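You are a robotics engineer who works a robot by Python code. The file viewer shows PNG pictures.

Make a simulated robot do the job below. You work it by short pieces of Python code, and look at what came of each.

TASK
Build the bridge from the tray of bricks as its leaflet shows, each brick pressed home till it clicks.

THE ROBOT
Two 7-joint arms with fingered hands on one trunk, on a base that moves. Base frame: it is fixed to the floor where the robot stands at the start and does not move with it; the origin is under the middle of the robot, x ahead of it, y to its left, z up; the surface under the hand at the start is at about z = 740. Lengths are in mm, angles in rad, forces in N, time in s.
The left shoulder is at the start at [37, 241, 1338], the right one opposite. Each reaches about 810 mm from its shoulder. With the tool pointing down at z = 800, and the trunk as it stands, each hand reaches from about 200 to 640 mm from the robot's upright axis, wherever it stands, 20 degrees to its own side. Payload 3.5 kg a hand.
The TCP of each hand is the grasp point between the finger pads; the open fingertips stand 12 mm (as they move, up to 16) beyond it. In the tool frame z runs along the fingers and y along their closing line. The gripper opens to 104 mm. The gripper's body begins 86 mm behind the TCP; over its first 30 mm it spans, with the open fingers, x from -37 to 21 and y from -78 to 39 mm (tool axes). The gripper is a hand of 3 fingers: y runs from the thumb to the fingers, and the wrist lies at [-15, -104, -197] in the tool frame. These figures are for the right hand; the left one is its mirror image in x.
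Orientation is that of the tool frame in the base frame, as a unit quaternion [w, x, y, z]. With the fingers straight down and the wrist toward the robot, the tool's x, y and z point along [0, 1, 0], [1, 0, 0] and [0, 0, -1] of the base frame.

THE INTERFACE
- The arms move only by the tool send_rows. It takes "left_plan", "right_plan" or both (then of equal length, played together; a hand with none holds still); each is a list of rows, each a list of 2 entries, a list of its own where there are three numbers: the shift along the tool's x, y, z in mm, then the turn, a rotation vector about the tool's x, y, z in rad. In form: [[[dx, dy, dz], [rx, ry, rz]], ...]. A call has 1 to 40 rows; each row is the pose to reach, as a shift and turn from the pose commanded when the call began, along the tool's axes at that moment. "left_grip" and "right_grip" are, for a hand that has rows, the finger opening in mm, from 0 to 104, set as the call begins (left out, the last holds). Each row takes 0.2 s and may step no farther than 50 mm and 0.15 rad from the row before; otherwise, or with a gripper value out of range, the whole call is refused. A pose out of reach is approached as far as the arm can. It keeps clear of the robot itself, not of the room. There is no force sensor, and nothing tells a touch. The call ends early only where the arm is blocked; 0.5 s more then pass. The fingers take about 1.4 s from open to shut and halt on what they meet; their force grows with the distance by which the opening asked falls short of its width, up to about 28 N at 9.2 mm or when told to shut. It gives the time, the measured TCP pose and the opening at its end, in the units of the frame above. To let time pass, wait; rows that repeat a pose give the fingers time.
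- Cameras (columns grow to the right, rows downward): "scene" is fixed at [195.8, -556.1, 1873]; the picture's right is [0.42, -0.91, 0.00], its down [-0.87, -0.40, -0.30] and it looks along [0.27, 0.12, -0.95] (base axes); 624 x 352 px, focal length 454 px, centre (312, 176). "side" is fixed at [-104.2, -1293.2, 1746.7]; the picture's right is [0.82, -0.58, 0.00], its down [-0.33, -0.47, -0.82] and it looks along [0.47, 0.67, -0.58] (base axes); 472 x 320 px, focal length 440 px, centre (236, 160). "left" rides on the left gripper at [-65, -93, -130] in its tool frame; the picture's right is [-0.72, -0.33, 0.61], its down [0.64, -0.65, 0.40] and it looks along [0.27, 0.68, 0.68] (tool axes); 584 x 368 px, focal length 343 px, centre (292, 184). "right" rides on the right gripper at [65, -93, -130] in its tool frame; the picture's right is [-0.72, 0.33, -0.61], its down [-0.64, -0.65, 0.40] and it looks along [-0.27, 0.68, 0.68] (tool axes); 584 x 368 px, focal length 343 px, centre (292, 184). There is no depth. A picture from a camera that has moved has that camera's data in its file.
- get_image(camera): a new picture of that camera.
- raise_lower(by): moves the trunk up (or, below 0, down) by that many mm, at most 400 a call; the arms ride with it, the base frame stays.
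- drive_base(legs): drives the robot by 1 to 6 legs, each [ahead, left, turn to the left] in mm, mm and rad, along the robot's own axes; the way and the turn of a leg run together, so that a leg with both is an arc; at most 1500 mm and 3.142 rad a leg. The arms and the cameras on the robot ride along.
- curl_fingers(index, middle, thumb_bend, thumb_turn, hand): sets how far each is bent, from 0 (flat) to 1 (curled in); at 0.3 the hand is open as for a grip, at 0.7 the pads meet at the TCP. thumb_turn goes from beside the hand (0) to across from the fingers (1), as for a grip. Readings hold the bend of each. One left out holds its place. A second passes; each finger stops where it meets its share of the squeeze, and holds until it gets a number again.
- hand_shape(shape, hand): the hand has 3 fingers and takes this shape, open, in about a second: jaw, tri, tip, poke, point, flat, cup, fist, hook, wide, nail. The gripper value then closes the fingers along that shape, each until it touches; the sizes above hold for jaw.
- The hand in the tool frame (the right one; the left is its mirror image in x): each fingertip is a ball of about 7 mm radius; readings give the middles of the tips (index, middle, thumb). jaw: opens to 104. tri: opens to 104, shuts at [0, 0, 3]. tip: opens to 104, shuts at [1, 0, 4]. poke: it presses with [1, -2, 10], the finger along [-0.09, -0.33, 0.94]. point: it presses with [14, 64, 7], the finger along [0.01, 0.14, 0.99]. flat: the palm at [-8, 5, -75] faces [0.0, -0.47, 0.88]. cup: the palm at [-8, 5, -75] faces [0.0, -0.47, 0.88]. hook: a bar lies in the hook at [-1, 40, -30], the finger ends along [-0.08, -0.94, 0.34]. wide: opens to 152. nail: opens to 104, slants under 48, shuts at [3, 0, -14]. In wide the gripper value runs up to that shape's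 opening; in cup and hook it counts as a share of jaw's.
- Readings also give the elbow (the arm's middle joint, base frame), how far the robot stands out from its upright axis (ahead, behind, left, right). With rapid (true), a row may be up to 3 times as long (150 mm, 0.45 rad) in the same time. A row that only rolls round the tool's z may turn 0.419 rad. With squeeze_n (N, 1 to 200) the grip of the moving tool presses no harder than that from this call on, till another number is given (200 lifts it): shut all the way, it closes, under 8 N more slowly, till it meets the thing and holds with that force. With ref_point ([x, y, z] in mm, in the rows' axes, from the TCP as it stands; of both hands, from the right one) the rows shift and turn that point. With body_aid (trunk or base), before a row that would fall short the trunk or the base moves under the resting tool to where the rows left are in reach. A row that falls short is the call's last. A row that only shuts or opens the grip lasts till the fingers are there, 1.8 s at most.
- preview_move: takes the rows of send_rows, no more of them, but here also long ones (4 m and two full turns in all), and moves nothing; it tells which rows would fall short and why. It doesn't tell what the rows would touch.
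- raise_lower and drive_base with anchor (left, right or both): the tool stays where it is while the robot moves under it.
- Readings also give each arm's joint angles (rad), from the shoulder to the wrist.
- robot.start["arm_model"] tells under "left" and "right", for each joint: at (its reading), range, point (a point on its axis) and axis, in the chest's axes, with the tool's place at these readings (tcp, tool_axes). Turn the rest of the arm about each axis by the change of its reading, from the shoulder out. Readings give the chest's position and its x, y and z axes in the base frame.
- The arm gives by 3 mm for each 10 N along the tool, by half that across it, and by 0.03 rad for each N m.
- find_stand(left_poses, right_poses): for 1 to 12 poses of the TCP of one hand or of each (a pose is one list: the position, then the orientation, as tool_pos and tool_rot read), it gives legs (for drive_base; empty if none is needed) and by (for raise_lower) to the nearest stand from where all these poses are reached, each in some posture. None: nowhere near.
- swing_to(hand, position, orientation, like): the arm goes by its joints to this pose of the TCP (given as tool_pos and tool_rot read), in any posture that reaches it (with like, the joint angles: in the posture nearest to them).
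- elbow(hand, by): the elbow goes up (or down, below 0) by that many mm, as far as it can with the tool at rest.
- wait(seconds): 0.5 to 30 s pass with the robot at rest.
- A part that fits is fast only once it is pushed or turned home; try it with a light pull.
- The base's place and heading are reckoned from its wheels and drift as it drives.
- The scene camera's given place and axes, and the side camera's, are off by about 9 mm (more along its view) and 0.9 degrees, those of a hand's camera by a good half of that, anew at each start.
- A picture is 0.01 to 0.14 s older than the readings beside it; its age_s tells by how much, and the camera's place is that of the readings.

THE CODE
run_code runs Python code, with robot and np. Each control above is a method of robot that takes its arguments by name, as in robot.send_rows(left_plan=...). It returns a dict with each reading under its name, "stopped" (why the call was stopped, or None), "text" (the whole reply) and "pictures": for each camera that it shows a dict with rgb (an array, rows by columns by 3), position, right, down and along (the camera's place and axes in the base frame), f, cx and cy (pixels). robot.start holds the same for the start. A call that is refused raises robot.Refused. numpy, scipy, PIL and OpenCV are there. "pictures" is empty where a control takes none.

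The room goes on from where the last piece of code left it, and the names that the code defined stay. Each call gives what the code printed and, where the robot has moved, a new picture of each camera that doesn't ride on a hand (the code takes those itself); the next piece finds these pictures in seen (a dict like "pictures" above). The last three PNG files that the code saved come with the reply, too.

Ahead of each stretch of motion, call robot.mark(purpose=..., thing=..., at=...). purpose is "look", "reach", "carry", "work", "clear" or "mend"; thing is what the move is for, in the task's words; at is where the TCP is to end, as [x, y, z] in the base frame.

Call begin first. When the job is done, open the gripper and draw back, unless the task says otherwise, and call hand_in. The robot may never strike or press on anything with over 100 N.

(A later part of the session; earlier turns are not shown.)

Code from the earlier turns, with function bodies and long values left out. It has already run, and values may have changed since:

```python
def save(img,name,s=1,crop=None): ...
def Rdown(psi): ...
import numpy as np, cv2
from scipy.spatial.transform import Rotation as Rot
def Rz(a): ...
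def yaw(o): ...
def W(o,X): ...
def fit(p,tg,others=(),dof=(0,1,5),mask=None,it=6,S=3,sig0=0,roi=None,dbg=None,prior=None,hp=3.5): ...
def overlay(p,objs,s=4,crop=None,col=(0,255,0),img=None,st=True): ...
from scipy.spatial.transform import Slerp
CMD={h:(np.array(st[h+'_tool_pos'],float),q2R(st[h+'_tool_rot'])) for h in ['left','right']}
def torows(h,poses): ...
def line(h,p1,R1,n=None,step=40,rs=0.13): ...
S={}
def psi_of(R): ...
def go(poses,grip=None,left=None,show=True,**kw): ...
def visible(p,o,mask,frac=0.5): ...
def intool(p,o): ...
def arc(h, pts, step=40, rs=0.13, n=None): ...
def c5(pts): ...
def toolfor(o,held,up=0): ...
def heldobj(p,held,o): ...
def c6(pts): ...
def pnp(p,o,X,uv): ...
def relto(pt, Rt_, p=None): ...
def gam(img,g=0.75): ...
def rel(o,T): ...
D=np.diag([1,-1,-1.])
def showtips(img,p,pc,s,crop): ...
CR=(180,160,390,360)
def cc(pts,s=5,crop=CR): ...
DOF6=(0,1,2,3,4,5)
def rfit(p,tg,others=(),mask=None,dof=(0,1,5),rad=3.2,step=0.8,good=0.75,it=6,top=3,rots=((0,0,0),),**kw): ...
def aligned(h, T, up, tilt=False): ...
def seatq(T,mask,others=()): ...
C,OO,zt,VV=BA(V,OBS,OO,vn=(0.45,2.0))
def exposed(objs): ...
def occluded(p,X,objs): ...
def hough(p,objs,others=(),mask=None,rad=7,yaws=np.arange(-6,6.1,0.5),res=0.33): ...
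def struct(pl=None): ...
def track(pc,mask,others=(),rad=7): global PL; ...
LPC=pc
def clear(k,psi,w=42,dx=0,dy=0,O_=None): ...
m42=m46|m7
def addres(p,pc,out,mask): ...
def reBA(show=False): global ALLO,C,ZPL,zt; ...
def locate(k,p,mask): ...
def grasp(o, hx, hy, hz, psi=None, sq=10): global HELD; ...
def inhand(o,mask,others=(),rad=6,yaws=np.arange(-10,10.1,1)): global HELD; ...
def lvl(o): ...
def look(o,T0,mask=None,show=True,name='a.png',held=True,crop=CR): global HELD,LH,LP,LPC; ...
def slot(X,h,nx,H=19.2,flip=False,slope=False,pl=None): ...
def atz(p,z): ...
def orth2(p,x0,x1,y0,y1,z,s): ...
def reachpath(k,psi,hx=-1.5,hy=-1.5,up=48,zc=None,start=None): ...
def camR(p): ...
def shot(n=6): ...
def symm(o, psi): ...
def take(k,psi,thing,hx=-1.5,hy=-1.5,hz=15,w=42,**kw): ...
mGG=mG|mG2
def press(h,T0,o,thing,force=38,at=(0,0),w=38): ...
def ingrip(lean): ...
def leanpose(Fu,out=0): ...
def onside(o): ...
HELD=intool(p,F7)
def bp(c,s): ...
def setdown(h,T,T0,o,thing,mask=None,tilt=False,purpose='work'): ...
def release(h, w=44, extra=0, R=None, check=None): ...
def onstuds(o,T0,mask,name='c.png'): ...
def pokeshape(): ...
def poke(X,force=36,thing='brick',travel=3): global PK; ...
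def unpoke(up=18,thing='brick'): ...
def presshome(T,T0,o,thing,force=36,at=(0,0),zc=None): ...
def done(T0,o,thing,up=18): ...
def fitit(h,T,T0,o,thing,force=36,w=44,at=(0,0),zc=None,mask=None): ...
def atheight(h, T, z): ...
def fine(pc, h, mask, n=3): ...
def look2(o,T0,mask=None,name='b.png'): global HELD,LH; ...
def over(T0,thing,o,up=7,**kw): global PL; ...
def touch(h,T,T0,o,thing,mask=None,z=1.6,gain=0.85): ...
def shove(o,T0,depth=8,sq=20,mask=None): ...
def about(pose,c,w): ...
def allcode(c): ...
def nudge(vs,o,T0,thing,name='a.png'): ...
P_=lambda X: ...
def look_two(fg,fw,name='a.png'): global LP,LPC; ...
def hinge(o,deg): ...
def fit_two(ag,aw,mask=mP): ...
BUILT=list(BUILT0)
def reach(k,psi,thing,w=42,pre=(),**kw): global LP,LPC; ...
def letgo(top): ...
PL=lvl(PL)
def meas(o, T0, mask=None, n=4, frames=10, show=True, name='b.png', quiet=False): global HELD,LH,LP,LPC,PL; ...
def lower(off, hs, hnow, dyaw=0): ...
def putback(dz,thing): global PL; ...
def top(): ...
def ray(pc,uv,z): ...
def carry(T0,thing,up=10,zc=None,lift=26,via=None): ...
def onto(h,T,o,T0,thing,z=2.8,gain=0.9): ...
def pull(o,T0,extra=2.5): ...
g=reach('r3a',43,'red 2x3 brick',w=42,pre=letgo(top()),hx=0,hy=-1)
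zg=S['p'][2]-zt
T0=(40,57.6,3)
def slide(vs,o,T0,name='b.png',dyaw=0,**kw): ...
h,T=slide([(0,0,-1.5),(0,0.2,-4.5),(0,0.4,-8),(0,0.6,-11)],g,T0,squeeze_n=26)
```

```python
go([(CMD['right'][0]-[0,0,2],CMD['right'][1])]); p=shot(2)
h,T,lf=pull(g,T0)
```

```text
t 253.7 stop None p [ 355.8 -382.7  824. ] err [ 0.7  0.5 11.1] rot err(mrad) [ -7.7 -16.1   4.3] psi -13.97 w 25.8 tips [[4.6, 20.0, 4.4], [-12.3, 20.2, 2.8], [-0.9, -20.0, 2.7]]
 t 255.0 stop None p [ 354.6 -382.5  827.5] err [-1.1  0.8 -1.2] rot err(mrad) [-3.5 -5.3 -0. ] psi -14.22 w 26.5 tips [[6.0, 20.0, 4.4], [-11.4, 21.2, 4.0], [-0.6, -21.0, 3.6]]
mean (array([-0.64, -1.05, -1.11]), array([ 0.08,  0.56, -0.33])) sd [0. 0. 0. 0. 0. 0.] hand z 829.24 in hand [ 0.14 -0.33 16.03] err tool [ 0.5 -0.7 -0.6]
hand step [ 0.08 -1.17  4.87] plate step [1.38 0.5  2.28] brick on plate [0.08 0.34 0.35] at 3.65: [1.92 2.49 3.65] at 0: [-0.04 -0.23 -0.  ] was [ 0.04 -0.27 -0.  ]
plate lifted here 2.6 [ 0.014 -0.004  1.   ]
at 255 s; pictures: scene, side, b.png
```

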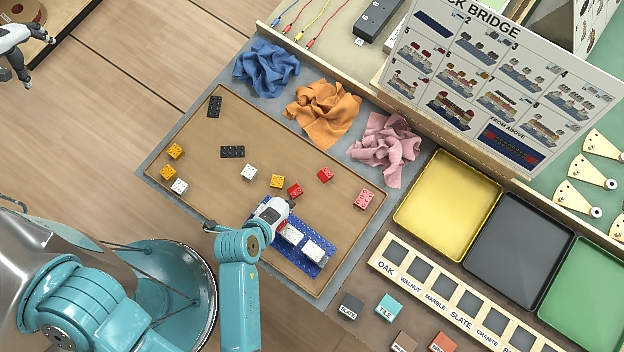

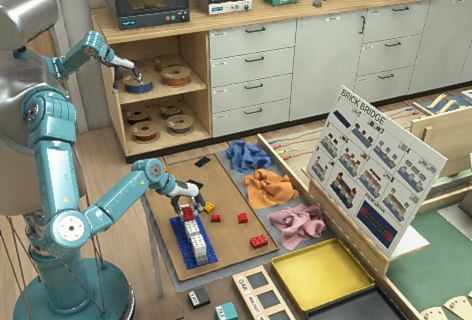

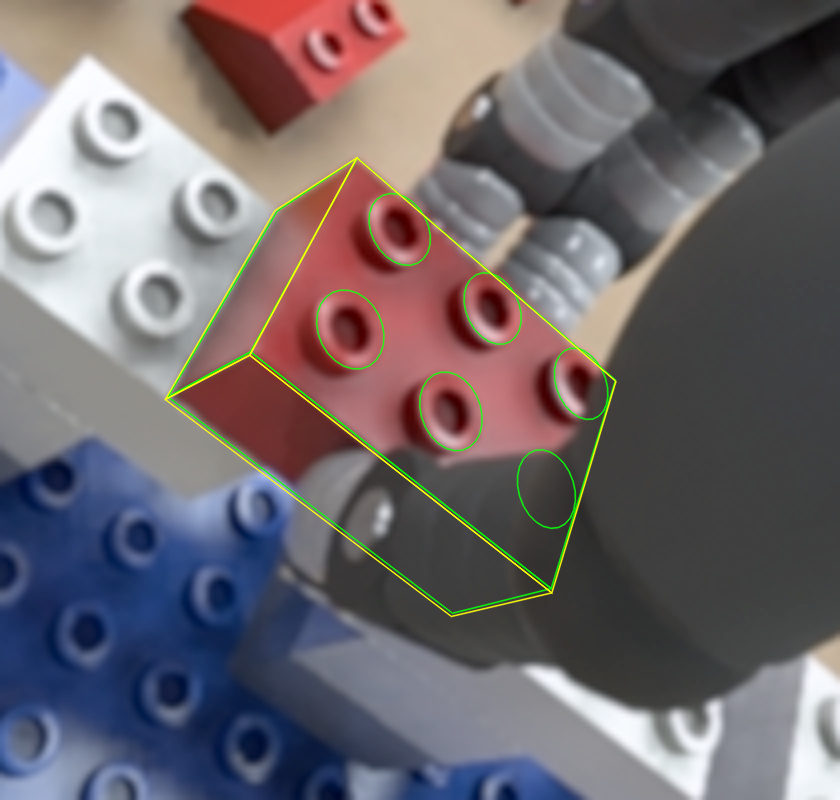

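```python
BW=np.array([0.1,0.45,0.48]); BR=np.array([0.65,1.2,1.3])
putback(2.5,'red 2x3 brick'); BUILT.append(T0)
OO['r3b']=symm(OO['r3b'],-101)
g=reach('r3b',-101,'red 2x3 brick',w=42,pre=letgo(top()),hx=0,hy=-1)
print(g['t']-OO['r3b']['t'])
save(gam(overlay(LPC,[g],2)),'b.png')
```

```text
t 255.9 stop None p [ 355.4 -382.2  826.4] err [-0.3  1.1  0.2] rot err(mrad) [-3.5 -5.3 -0. ] psi -14.22 w 26.1 tips [[6.0, 20.0, 4.4], [-11.2, 19.6, 3.7], [-0.6, -21.0, 3.6]]
 t 260.8 stop None p [ 506.5 -558.   797.4] err [-1.1  0.6  1.7] rot err(mrad) [-2.2 -1.8 -0.4] psi -101.02 w 40.9 tips [[6.1, 27.9, 4.3], [-11.0, 27.6, 2.9], [0.0, -29.5, 3.1]]
r3b hough 0.38 (np.float64(-3.6), np.float64(4.0), 0.0, 5) q 0.74 [ 503.7 -553.9  747.3] -10.4
r3b hough 0.38 (np.float64(-3.6), np.float64(4.0), 0.0, 5) q 0.74 [ 503.6 -554.   747.2] -10.4
[-4.15686532  3.64928595 -0.53726967]
at 261 s; pictures: scene, side, b.png
```

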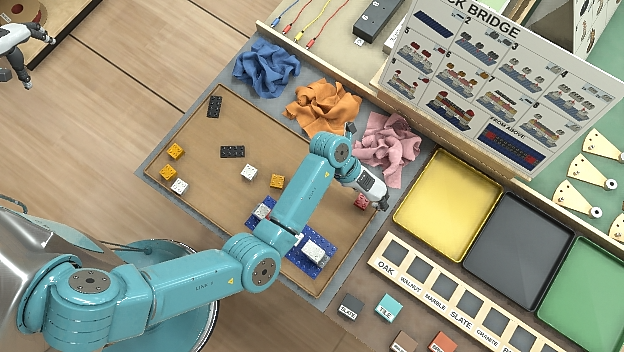

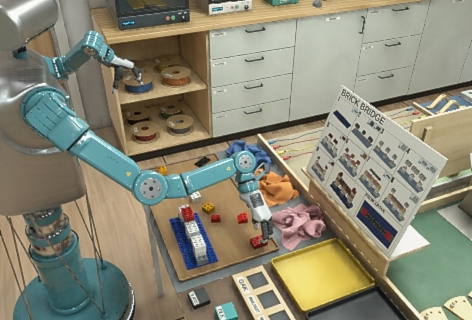

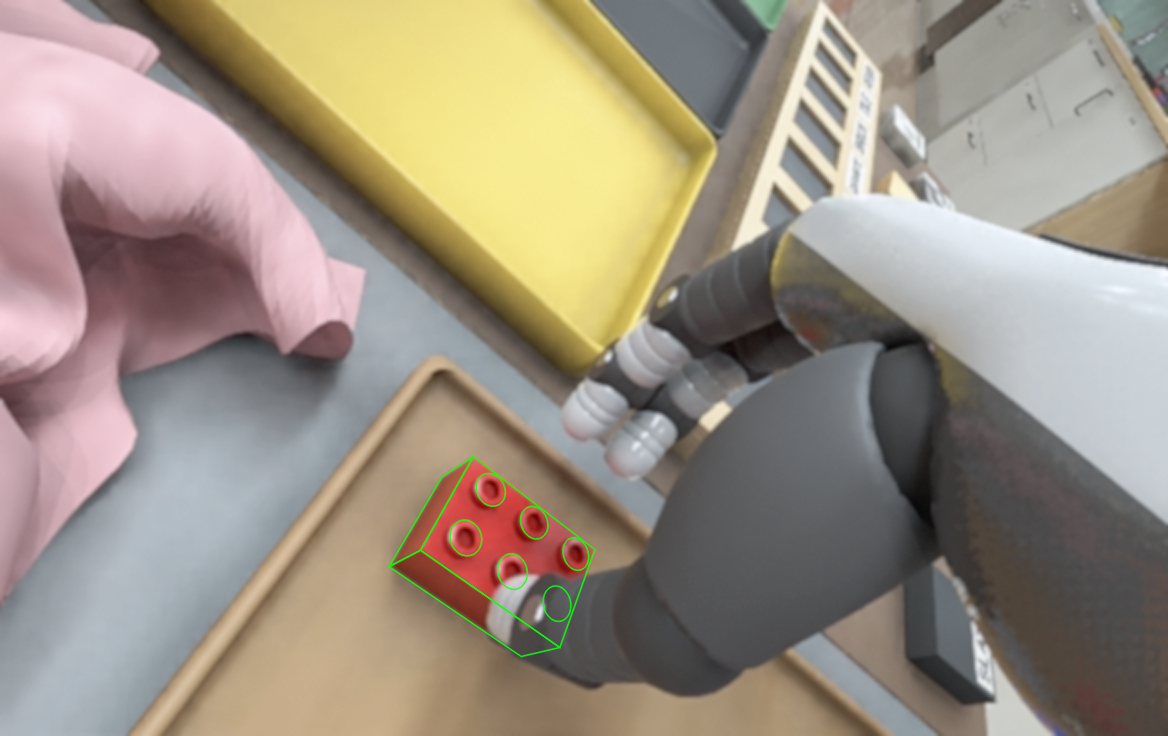

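```python
ds=[(g['R'].T@(ray(LPC,np.array(uv)/2,zt+8)-g['t'])).round(1) for uv in [(530,440),(620,518)]]; print(ds)
assert min(abs(d[1]) for d in ds)>38
grasp(g,0.3,-1,16,sq=12)
p,pc,h=inhand(g,mGG); save(gam(overlay(pc,[h],3,CR)),'a.png'); zg=S['p'][2]-zt; print('hand over tray',zg)
assert 11<S['right_grip_width']<31 and abs(HELD[0][2]-16)<2.5
OO.pop('r3b')
T0=(-40,57.6,3); BIAS=BR
HELD=(HELD[0]-[-0.55,0.75,0.8],HELD[1])
carry(T0,'red 2x3 brick',up=7.5)
h,T=meas(g,T0,n=1,frames=6); print(S['right_joint angles'],'kin',S['p'][2]-zg-zt-6.4-T0[1])
```

```text
[array([  6.9, -41.2,   8.5]), array([-35.1, -39.1,   8.5])]
 t 261.8 stop None p [ 504.1 -555.9  763.3] err [-1.1  0.5  1.4] rot err(mrad) [-0.2 -2.   3.5] psi -100.21 w 40.9 tips [[6.1, 27.9, 4.3], [-11.0, 27.6, 2.9], [0.0, -29.5, 3.1]]
 t 262.9 stop None p [ 504.2 -555.9  763.6] err [-1.   0.5  1.7] rot err(mrad) [-2.2 -1.8  3.5] psi -100.21 w 29.3 tips [[6.4, 21.1, 4.3], [-11.8, 20.8, 4.0], [0.5, -20.7, 2.8]]
held hough 0.28 (np.float64(-2.0), np.float64(-3.3), -1.0, 3) q 0.77 [-0.71 -0.13 15.69] [ 0.3 -0.   0.8] sd 4.2
hand over tray 15.26676975530404
 t 266.2 stop None p [ 335.3 -457.6  832.5] err [-0.3  0.7 -1.6] rot err(mrad) [-4.7 -3.7  5.6] psi -13.32 w 27.5 tips [[6.0, 20.2, 3.5], [-11.8, 20.8, 4.0], [0.5, -20.7, 2.8]]
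0.79 0.75 [ 0.59 -1.2   5.24  1.24  1.29  1.  ] [-1.23  0.19 16.66] [ 342.93 -420.    747.77] [0.0006 0.0007] 3.5
mean (array([ 0.59, -1.2 ,  5.24]), array([1.24, 1.29, 1.  ])) sd [0. 0. 0. 0. 0. 0.] hand z 833.65 in hand [-1.23  0.19 16.66] err tool [ 0.8 -1.5  0.4]
[-0.656, 0.843, 0.546, 2.231, 0.66, -1.005, 0.503] kin 6.689527048649545
at 266 s; pictures: scene, side, a.png, b.png
```

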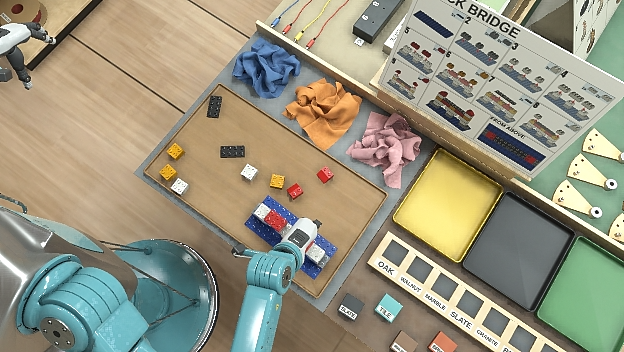

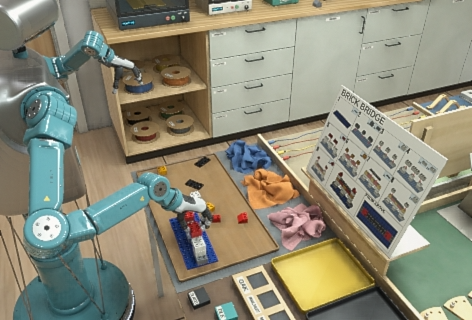

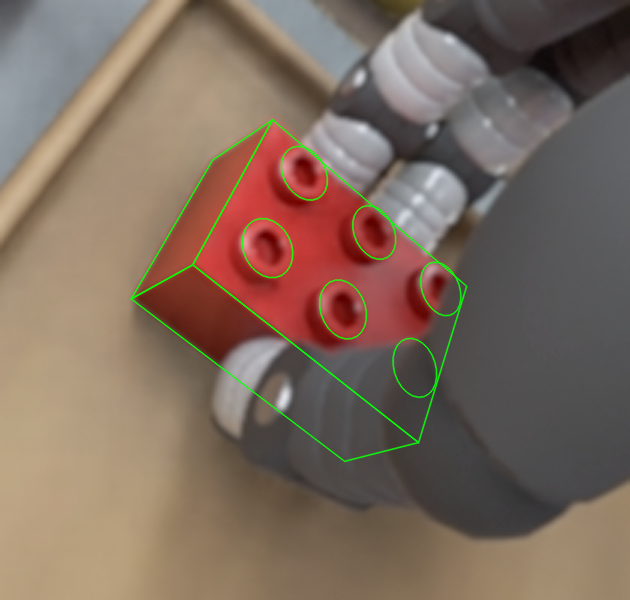

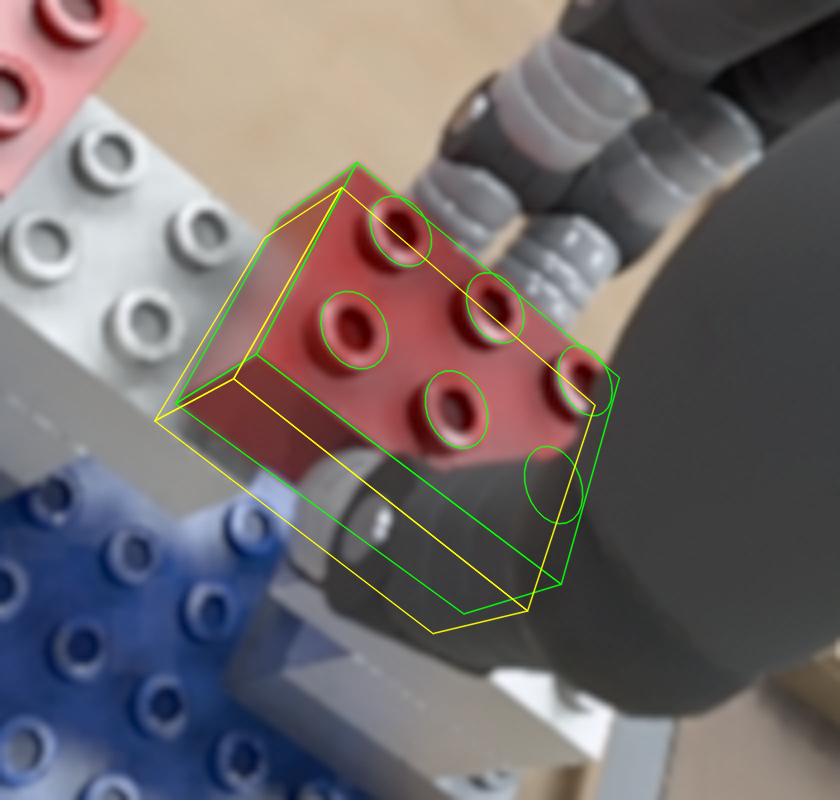

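```python
h,T=onto(h,T,g,T0,'red 2x3 brick',z=3.0,gain=0.9); print(PL['R'][2],'kin',S['p'][2]-zg-zt-6.4-T0[1],'at0',rel(atheight(h,T,0),T)[0],'at4.1',rel(atheight(h,T,4.1),T)[0])
```

```text
t 267.1 stop None p [ 335.6 -458.9  830.1] err [ 0.3  0.5 -0.4] rot err(mrad) [-1.9 -4.   4.6] psi -14.38 w 27.5 tips [[6.0, 20.2, 3.5], [-11.8, 20.8, 4.0], [0.5, -20.7, 2.8]]
mean (array([-1.22, -1.76,  2.62]), array([ 1.21,  1.17, -0.03])) sd [0. 0. 0. 0. 0. 0.] hand z 830.05 in hand [-1.3   0.36 16.85] err tool [ 0.2 -0.7  0.5]
true about [-0.57 -0.56  3.92] if on stud tops [-0.03  0.2   4.95]
[-6.27621368e-04  1.35861889e-03  9.99998880e-01] kin 3.096054465571342 at0 [-2.6 -3.7 -0. ] at4.1 [-0.44 -0.67  4.1 ]
at 267 s; pictures: scene, side, b.png
```

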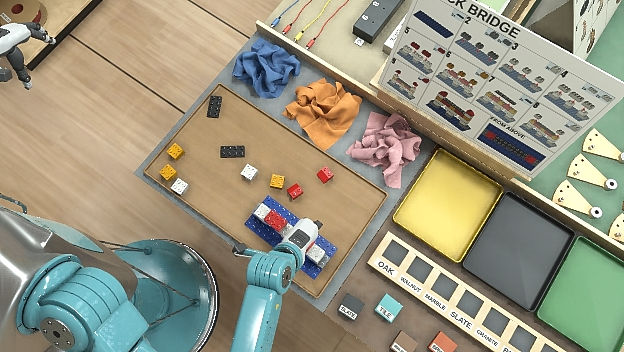

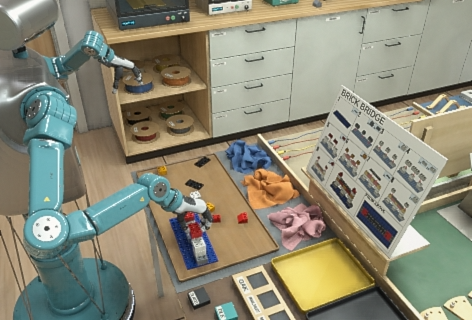

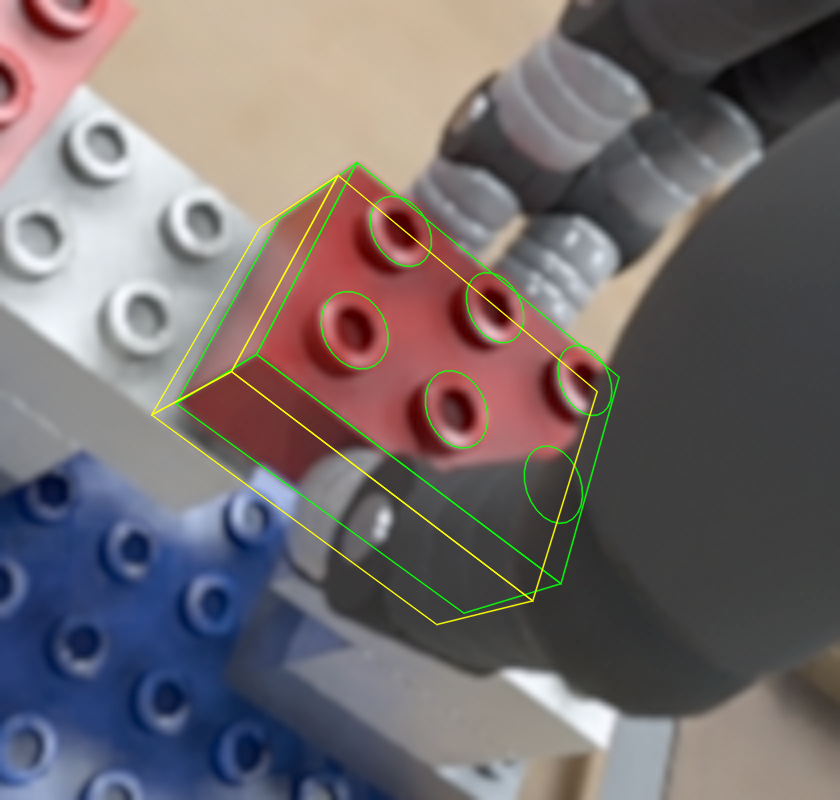

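```python
h,T=slide([(0.45,0.45,-0.3),(0.5,0.55,-2.4),(0.5,0.65,-5)],g,T0,squeeze_n=14)
```

```text
t 267.9 stop None p [ 335.7 -458.3  827.5] err [0.9 0.5 2. ] rot err(mrad) [-6.3 -4.9  4.6] psi -14.38 w 27.8 tips [[4.8, 20.2, 3.7], [-11.8, 20.0, 4.1], [0.5, -20.7, 2.8]]
mean (array([-0.85, -0.91,  1.79]), array([ 0.02,  0.97, -0.27])) sd [0. 0. 0. 0. 0. 0.] hand z 827.52 in hand [-1.31 -0.28 15.29] err tool [-0.4 -0.7 -2. ]
hand step [-0.07  0.68 -2.53] plate step [-0.45  0.28 -0.12] brick on plate [ 0.37  0.85 -0.83] at 3.65: [0.15 0.49 3.65] at 0: [-1.81 -2.25 -0.  ] was [-2.6 -3.7 -0. ]
at 268 s; pictures: scene, side, b.png
```

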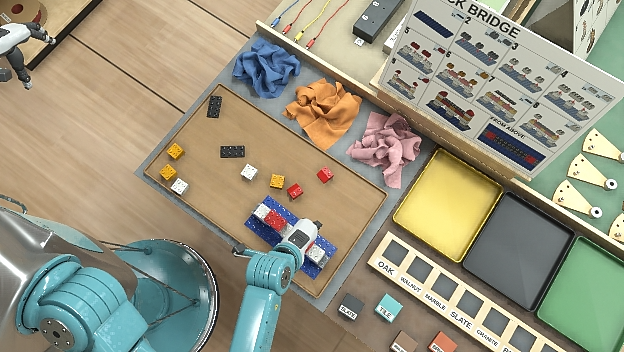

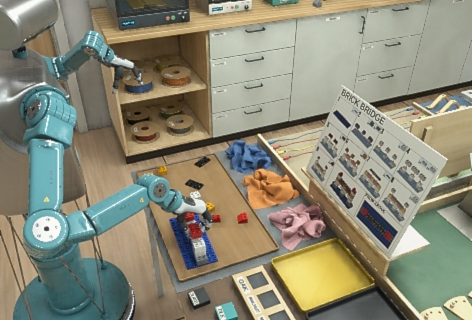

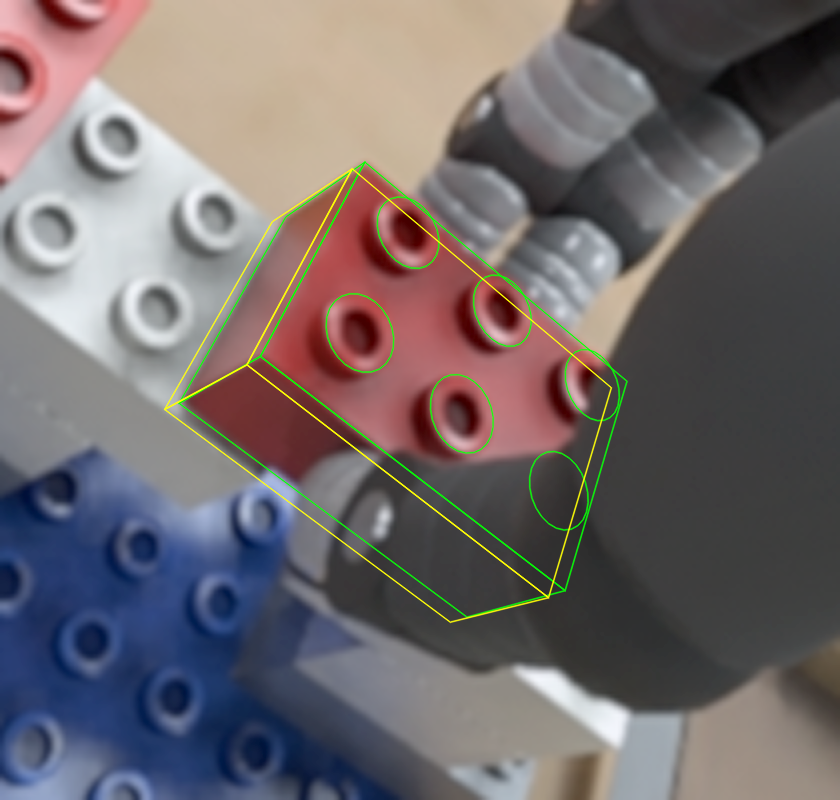

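```python
h,T=slide([(0,0,-1.5),(0,0.2,-5),(0,0.4,-9),(0,0.6,-13.5)],g,T0,squeeze_n=26)
```

```text
t 269.3 stop None p [ 335.8 -458.5  823.5] err [ 1.6  0.1 11.5] rot err(mrad) [ -7.4 -13.3   7.4] psi -14.22 w 25.5 tips [[4.2, 19.1, 2.7], [-11.1, 20.8, 2.7], [0.5, -20.7, 2.8]]
mean (array([-0.84, -1.18, -1.26]), array([-0.62,  0.52, -0.18])) sd [0. 0. 0. 0. 0. 0.] hand z 822.94 in hand [-1.45 -0.49 13.88] err tool [  0.7   0.7 -10.9]
hand step [ 1.21 -0.7  -4.58] plate step [ 1.14 -0.24 -0.07] brick on plate [ 0.01 -0.27 -3.05] at 3.65: [1.87 2.61 3.65] at 0: [-0.14 -0.21 -0.  ] was [-1.81 -2.25 -0.  ]
at 269 s; pictures: scene, side, b.png
```

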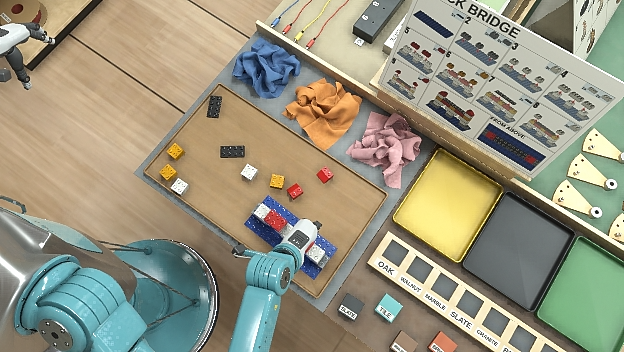

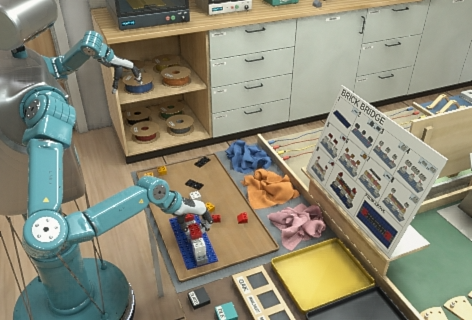

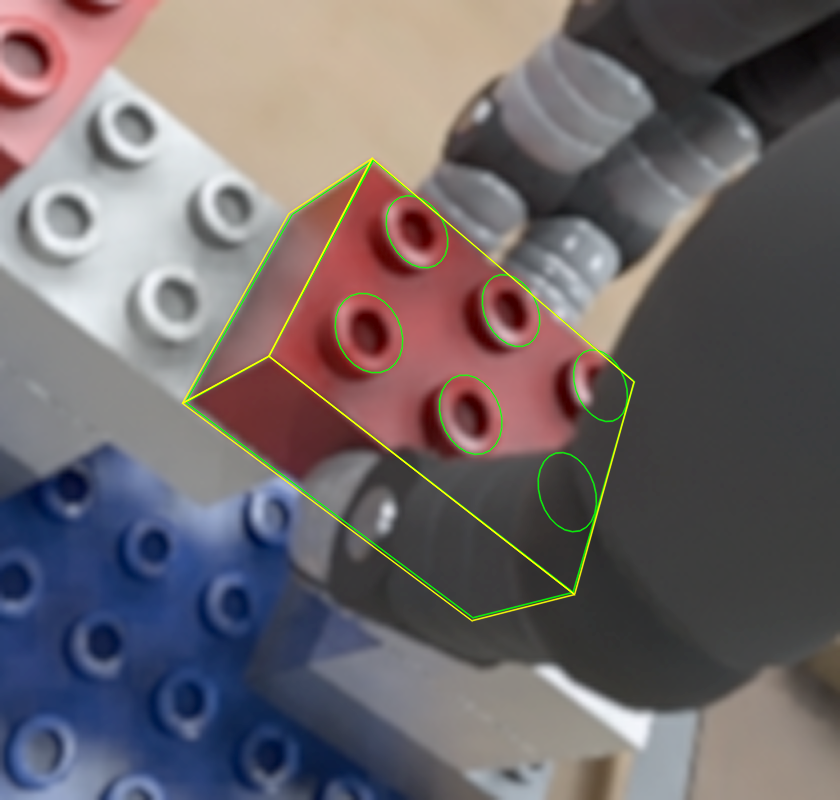

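```python
h,T,lf=pull(g,T0)
print(robot.start['arm_model']['right']['range'],S['trunk travel left (down, up)'])
Rp=Rdown(yaw(PL)-90)
for X,z in [(80,845),(80,862),(80,880),(80,895),(0,880),(-80,895)]:
    tgt=atz(W(lvl(PL),[X,0,0]),z)
    pv=robot.preview_move(right_plan=torows('right',line('right',tgt,Rp))); print(X,z,pv['text'].split('\n')[0][:260])
```

```text
t 270.5 stop None p [ 334.  -458.8  827.3] err [-0.8 -0.   0.1] rot err(mrad) [-3.2 -2.4  4.6] psi -14.38 w 26.6 tips [[5.6, 19.8, 4.2], [-11.1, 20.8, 2.7], [0.5, -20.7, 2.8]]
mean (array([-0.83, -1.26, -1.37]), array([-0.57,  0.41, -0.08])) sd [0. 0. 0. 0. 0. 0.] hand z 828.71 in hand [-1.08 -0.1  15.74] err tool [ 0.9 -0.3 -1.5]
hand step [0.07 0.26 5.77] plate step [0.02 0.37 3.73] brick on plate [ 0.01 -0.08 -0.11] at 3.65: [1.78 2.52 3.65] at 0: [-0.12 -0.23  0.  ] was [-0.14 -0.21 -0.  ]
plate lifted here 2.7 [-0.006  0.009  1.   ]
[[-1.15192, 2.96706], [-0.40143, 2.56563], [-2.56563, 2.56563], [0.03491, 2.51327], [-2.86234, 2.86234], [-2.00713, 2.00713], [-3.00197, 3.00197]] [-288.0, 466.0]
80 845 every row is in reach
80 862 every row is in reach
80 880 every row is in reach
80 895 right hand would fall short: row 4 (row 4: joint 4 at its end (1 is at the shoulder); short by 11.0 mm and 0.0 rad; the last pose is in reach with the trunk moved by 50.0 mm; with body_aid the robot looks for a place from which the rows are in reach)
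0 880 every row is in reach
-80 895 every row is in reach
at 271 s; pictures: scene, side, b.png
```

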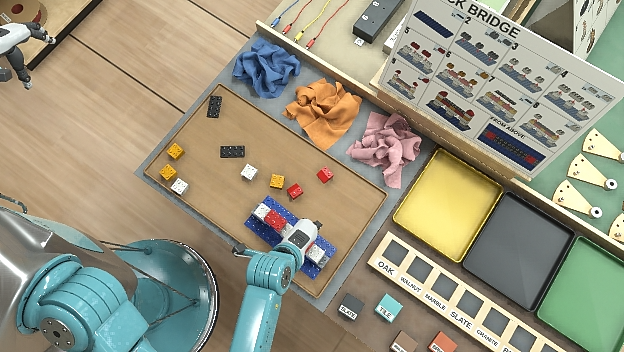

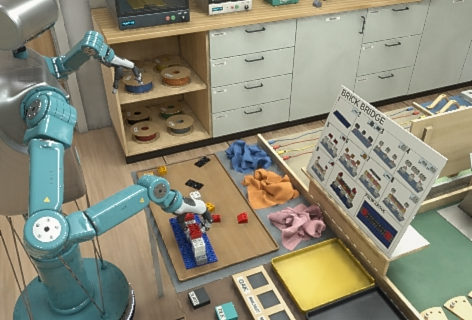

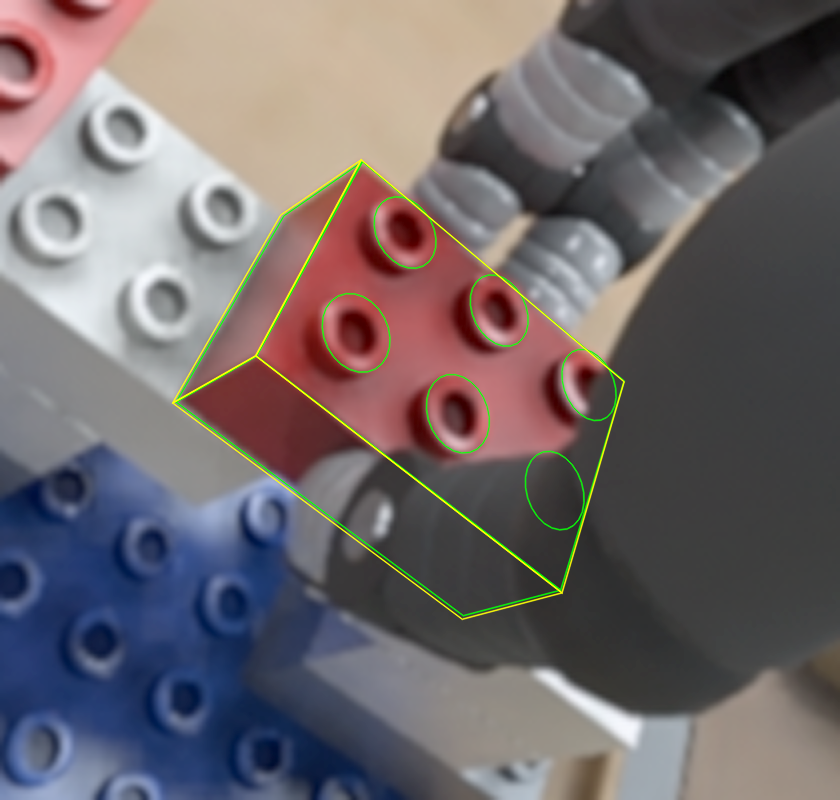

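```python
putback(3.0,'red 2x3 brick'); BUILT.append(T0)
OO['y2c']=symm(OO['y2c'],11); print(clear('y2c',11,42))
g=reach('y2c',11,'yellow 2x2 brick',w=42,pre=letgo(top()),hx=-1.5,hy=-1)
print(g['t']-OO['y2c']['t'])
save(gam(overlay(LPC,[g],2)),'b.png')
```

```text
t 271.0 stop None p [ 333.9 -459.3  826.1] err [-0.9 -0.5  1.9] rot err(mrad) [-3.5 -5.3  4.6] psi -14.38 w 26.0 tips [[5.6, 19.8, 4.2], [-11.1, 20.8, 2.7], [0.5, -20.7, 2.8]]
{}
 t 274.3 stop None p [ 461.4 -333.3  795. ] err [-1.2  0.2 -0.7] rot err(mrad) [-4.6  3.8  3.4] psi 11.2 w 40.2 tips [[6.2, 28.5, 4.1], [-10.7, 28.0, 3.9], [0.3, -29.0, 3.3]]
y2c hough 0.54 (np.float64(-4.3), np.float64(2.3), 0.5, 3) q 0.84 [ 457.5 -332.9  747.6] 101.9
y2c hough 0.54 (np.float64(-4.3), np.float64(2.3), 0.5, 3) q 0.84 [ 457.5 -332.9  747.6] 101.9
[-4.39767546  2.32930684 -0.04798237]
at 274 s; pictures: scene, side, b.png
```

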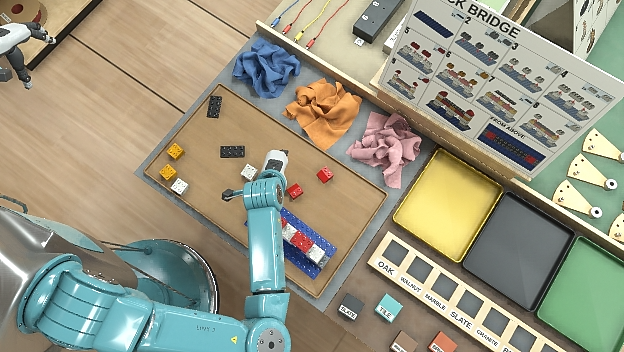

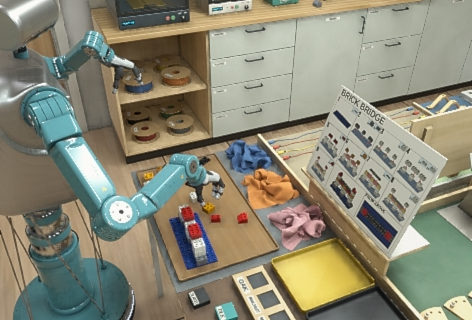

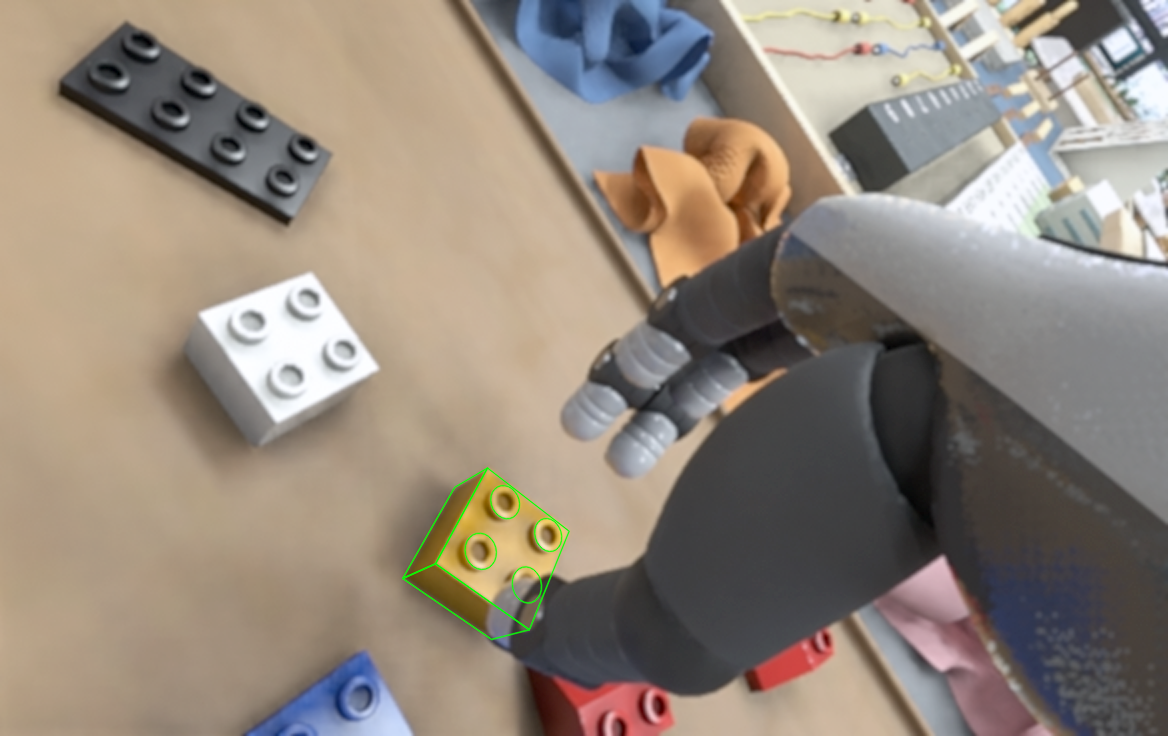

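```python
for k in ['w2b','k4b']:
    o_=locate(k,LP,m42); OO[k]=dict(o_,t=np.r_[o_['t'][:2],zt])
def carry(T0,thing,up=10,zc=None,lift=26,dx=0,dy=0):
    T=lvl(slot(*T0)); T['t']=T['t']+Rz(yaw(PL))@[dx,dy,0]; a=np.degrees(Rot.from_matrix(HELD[1]@D).as_rotvec())
    hd=(HELD[0],Rot.from_rotvec([0,0,np.radians(a[2])]).as_matrix()@D) if abs(a[2])<90 else HELD
    pt,Rt_=toolfor(T,hd,up); Rt_=Rdown(psi_of(Rt_)); p0_,R0_=CMD['right']
    robot.mark(purpose='carry',thing=thing,at=(pt-[0,0,up]).tolist())
    zc=zc or max(pt[2]+12,p0_[2]+lift+10,top()+HELD[0][2]+9); sl=Slerp([0,1],Rot.from_matrix([R0_,Rt_])); dv=pt-p0_; dv[2]=0; L=np.linalg.norm(dv); u=dv/L
    w=[(p0_+u*2+[0,0,lift],sl(0.02).as_matrix()),(np.r_[(p0_+dv*0.45)[:2],zc],sl(0.55).as_matrix()),(np.r_[(pt-u*3)[:2],zc-3],sl(0.99).as_matrix()),(atz(pt,(pt[2]+zc-3)/2),Rt_),(pt,Rt_)]
    path=arc('right',w); pv=robot.preview_move(right_plan=torows('right',path))['text']
    if not pv.startswith('every row'): print(pv); raise Exception('reach')
    go(path)
def pick(k,g,hx,hz=16,sq=12):
    global zg
    grasp(g,hx,-1,hz,sq=sq)
    p,pc,h=inhand(g,mGG); save(gam(overlay(pc,[h],3,CR)),'a.png'); zg=S['p'][2]-zt; print('hand over tray',zg)
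    assert 11<S['right_grip_width']<31 and abs(HELD[0][2]-hz)<2.5
    OO.pop(k)
def status(h,T,T0):
    print('kin',round(S['p'][2]-zg-zt-6.4-T0[1],2),'at0',rel(atheight(h,T,0),T)[0],'at4.1',rel(atheight(h,T,4.1),T)[0],'plate tilt',PL['R'][2,:2].round(4))
pick('y2c',g,-1)
T0=(80,57.6,2); BIAS=(BW+BR)/2
carry(T0,'yellow 2x2 brick',up=7.5,dx=3.5,lift=40)
h,T=meas(g,T0,n=1,frames=6); status(h,T,T0)
```

```text
w2b hough 0.47 (np.float64(-3.3), np.float64(2.3), -1.0, 4) q 0.94 [ 451.1 -255.9  748.5] 81.8
k4b hough 0.47 (np.float64(-4.0), np.float64(2.0), -1.0, 8) q 0.66 [ 489.2 -186.5  746.7] 115.0
 t 275.6 stop None p [ 458.5 -331.4  762.7] err [-0.5  1.3 -0.8] rot err(mrad) [-3.8 -4.6  3.8] psi 11.77 w 40.2 tips [[6.2, 28.5, 4.1], [-10.7, 28.0, 3.9], [0.3, -29.0, 3.3]]
 t 276.7 stop None p [ 458.5 -331.3  762.6] err [-0.5  1.4 -0.9] rot err(mrad) [-3.8 -4.6  3.8] psi 11.77 w 29.2 tips [[6.8, 19.9, 3.5], [-11.2, 21.4, 2.8], [0.3, -20.7, 1.5]]
held hough 0.36 (np.float64(3.0), np.float64(0.0), 0.0, 3) q 0.75 [-1.83 -0.04 17.19] [ 1.   0.1 -0.5] sd 5.6
hand over tray 16.799549373494187
 t 278.4 stop None p [ 362.9 -336.   837.3] err [-2.   0.9  0.9] rot err(mrad) [-2. -4.  2.] psi -15.21 w 28.5 tips [[6.8, 19.9, 3.5], [-11.2, 21.4, 2.8], [0.1, -21.1, 3.1]]
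0.84 0.64 [ 3.58  2.92  9.3  -0.19 -0.1   0.85] [-1.61 -0.33 16.43] [ 342.12 -420.59  746.39] [-0.0071  0.0098] 3.4
mean (array([3.58, 2.92, 9.3 ]), array([-0.19, -0.1 ,  0.85])) sd [0. 0. 0. 0. 0. 0.] hand z 835.55 in hand [-1.61 -0.33 16.43] err tool [-1.  -2.   0.8]
kin 7.06 at0 [-1.32 -4.04  0.  ] at4.1 [ 0.84 -0.97  4.1 ] plate tilt [-0.0071  0.0098]
at 278 s; pictures: scene, side, a.png, b.png
```

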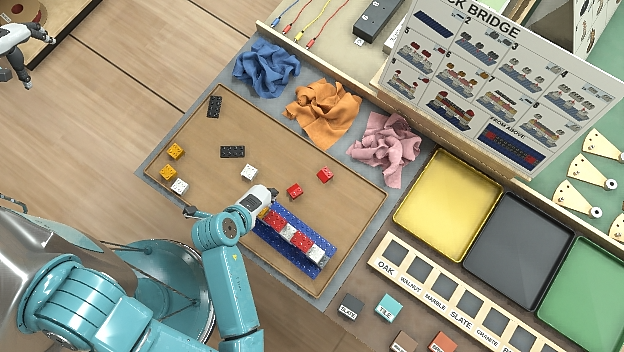

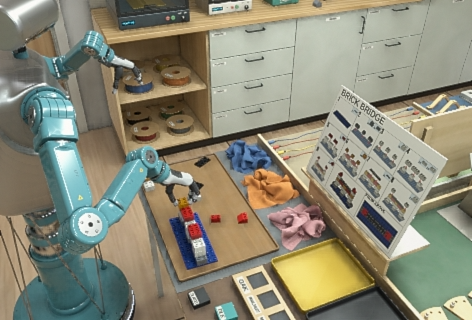

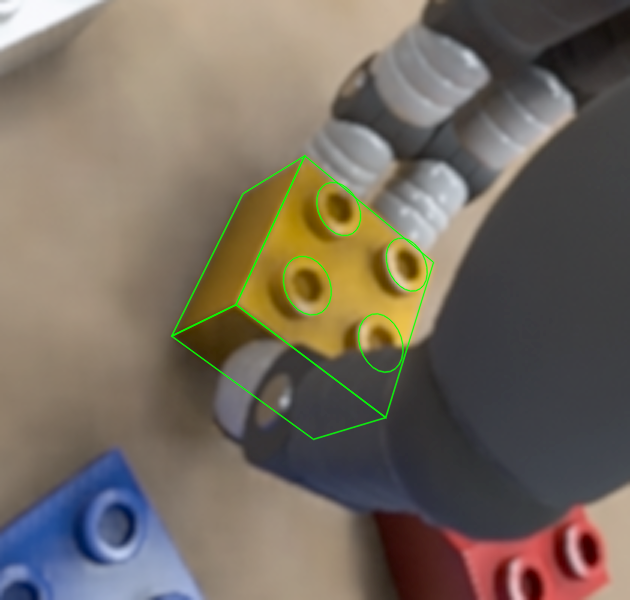

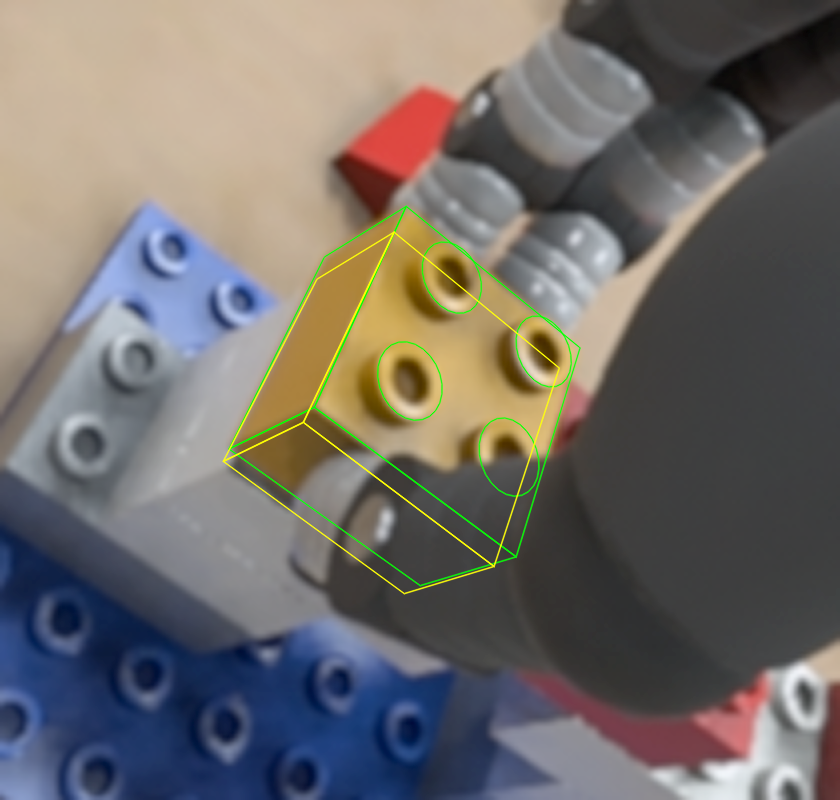

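```python
pl0=PL
for dof,nm in [((0,1,5),'level'),((0,1,2,5),'level+z'),(DOF6,'free')]:
    pl=lvl(pl0); pl['t']=np.r_[pl0['t'][:2],zt]
    r=fit(LPC,struct(pl),[h],mask=mGG,dof=dof,it=10,prior=[3,3,1.5,0.12,0.12,1] if len(dof)==6 else None); q=r['o']; T_=slot(*T0,pl=q)
    print(nm,round(r['q'],3),q['t'].round(2),round(yaw(q),2),q['R'][2,:2].round(4),rel(h,T_),rel(atheight(h,T_,7.3),T_)[0])
print(fit(LPC,struct(pl0),[h],mask=mGG,dof=DOF6,it=0)['q'],rel(atheight(h,T,7.3),T)[0])
save(gam(overlay(LPC,struct(pl0),3,(100,130,440,368),st=False)),'a.png')
```

```text
level 0.556 [ 342.43 -419.73  747.69] 75.17 [0. 0.] (array([3.21, 1.73, 7.43]), array([0.37, 0.31, 0.48])) [3.14 1.64 7.3 ]
level+z 0.66 [ 342.88 -420.46  746.32] 75.23 [0. 0.] (array([3.79, 2.27, 8.8 ]), array([0.37, 0.3 , 0.42])) [2.99 1.17 7.3 ]
free 0.638 [ 342.02 -420.62  746.38] 74.75 [-0.0079  0.0109] (array([3.58, 2.98, 9.37]), array([-0.26, -0.14,  0.9 ])) [2.49 1.43 7.3 ]
0.6414433264520256 [2.53 1.42 7.3 ]
at 278 s; pictures: a.png
```

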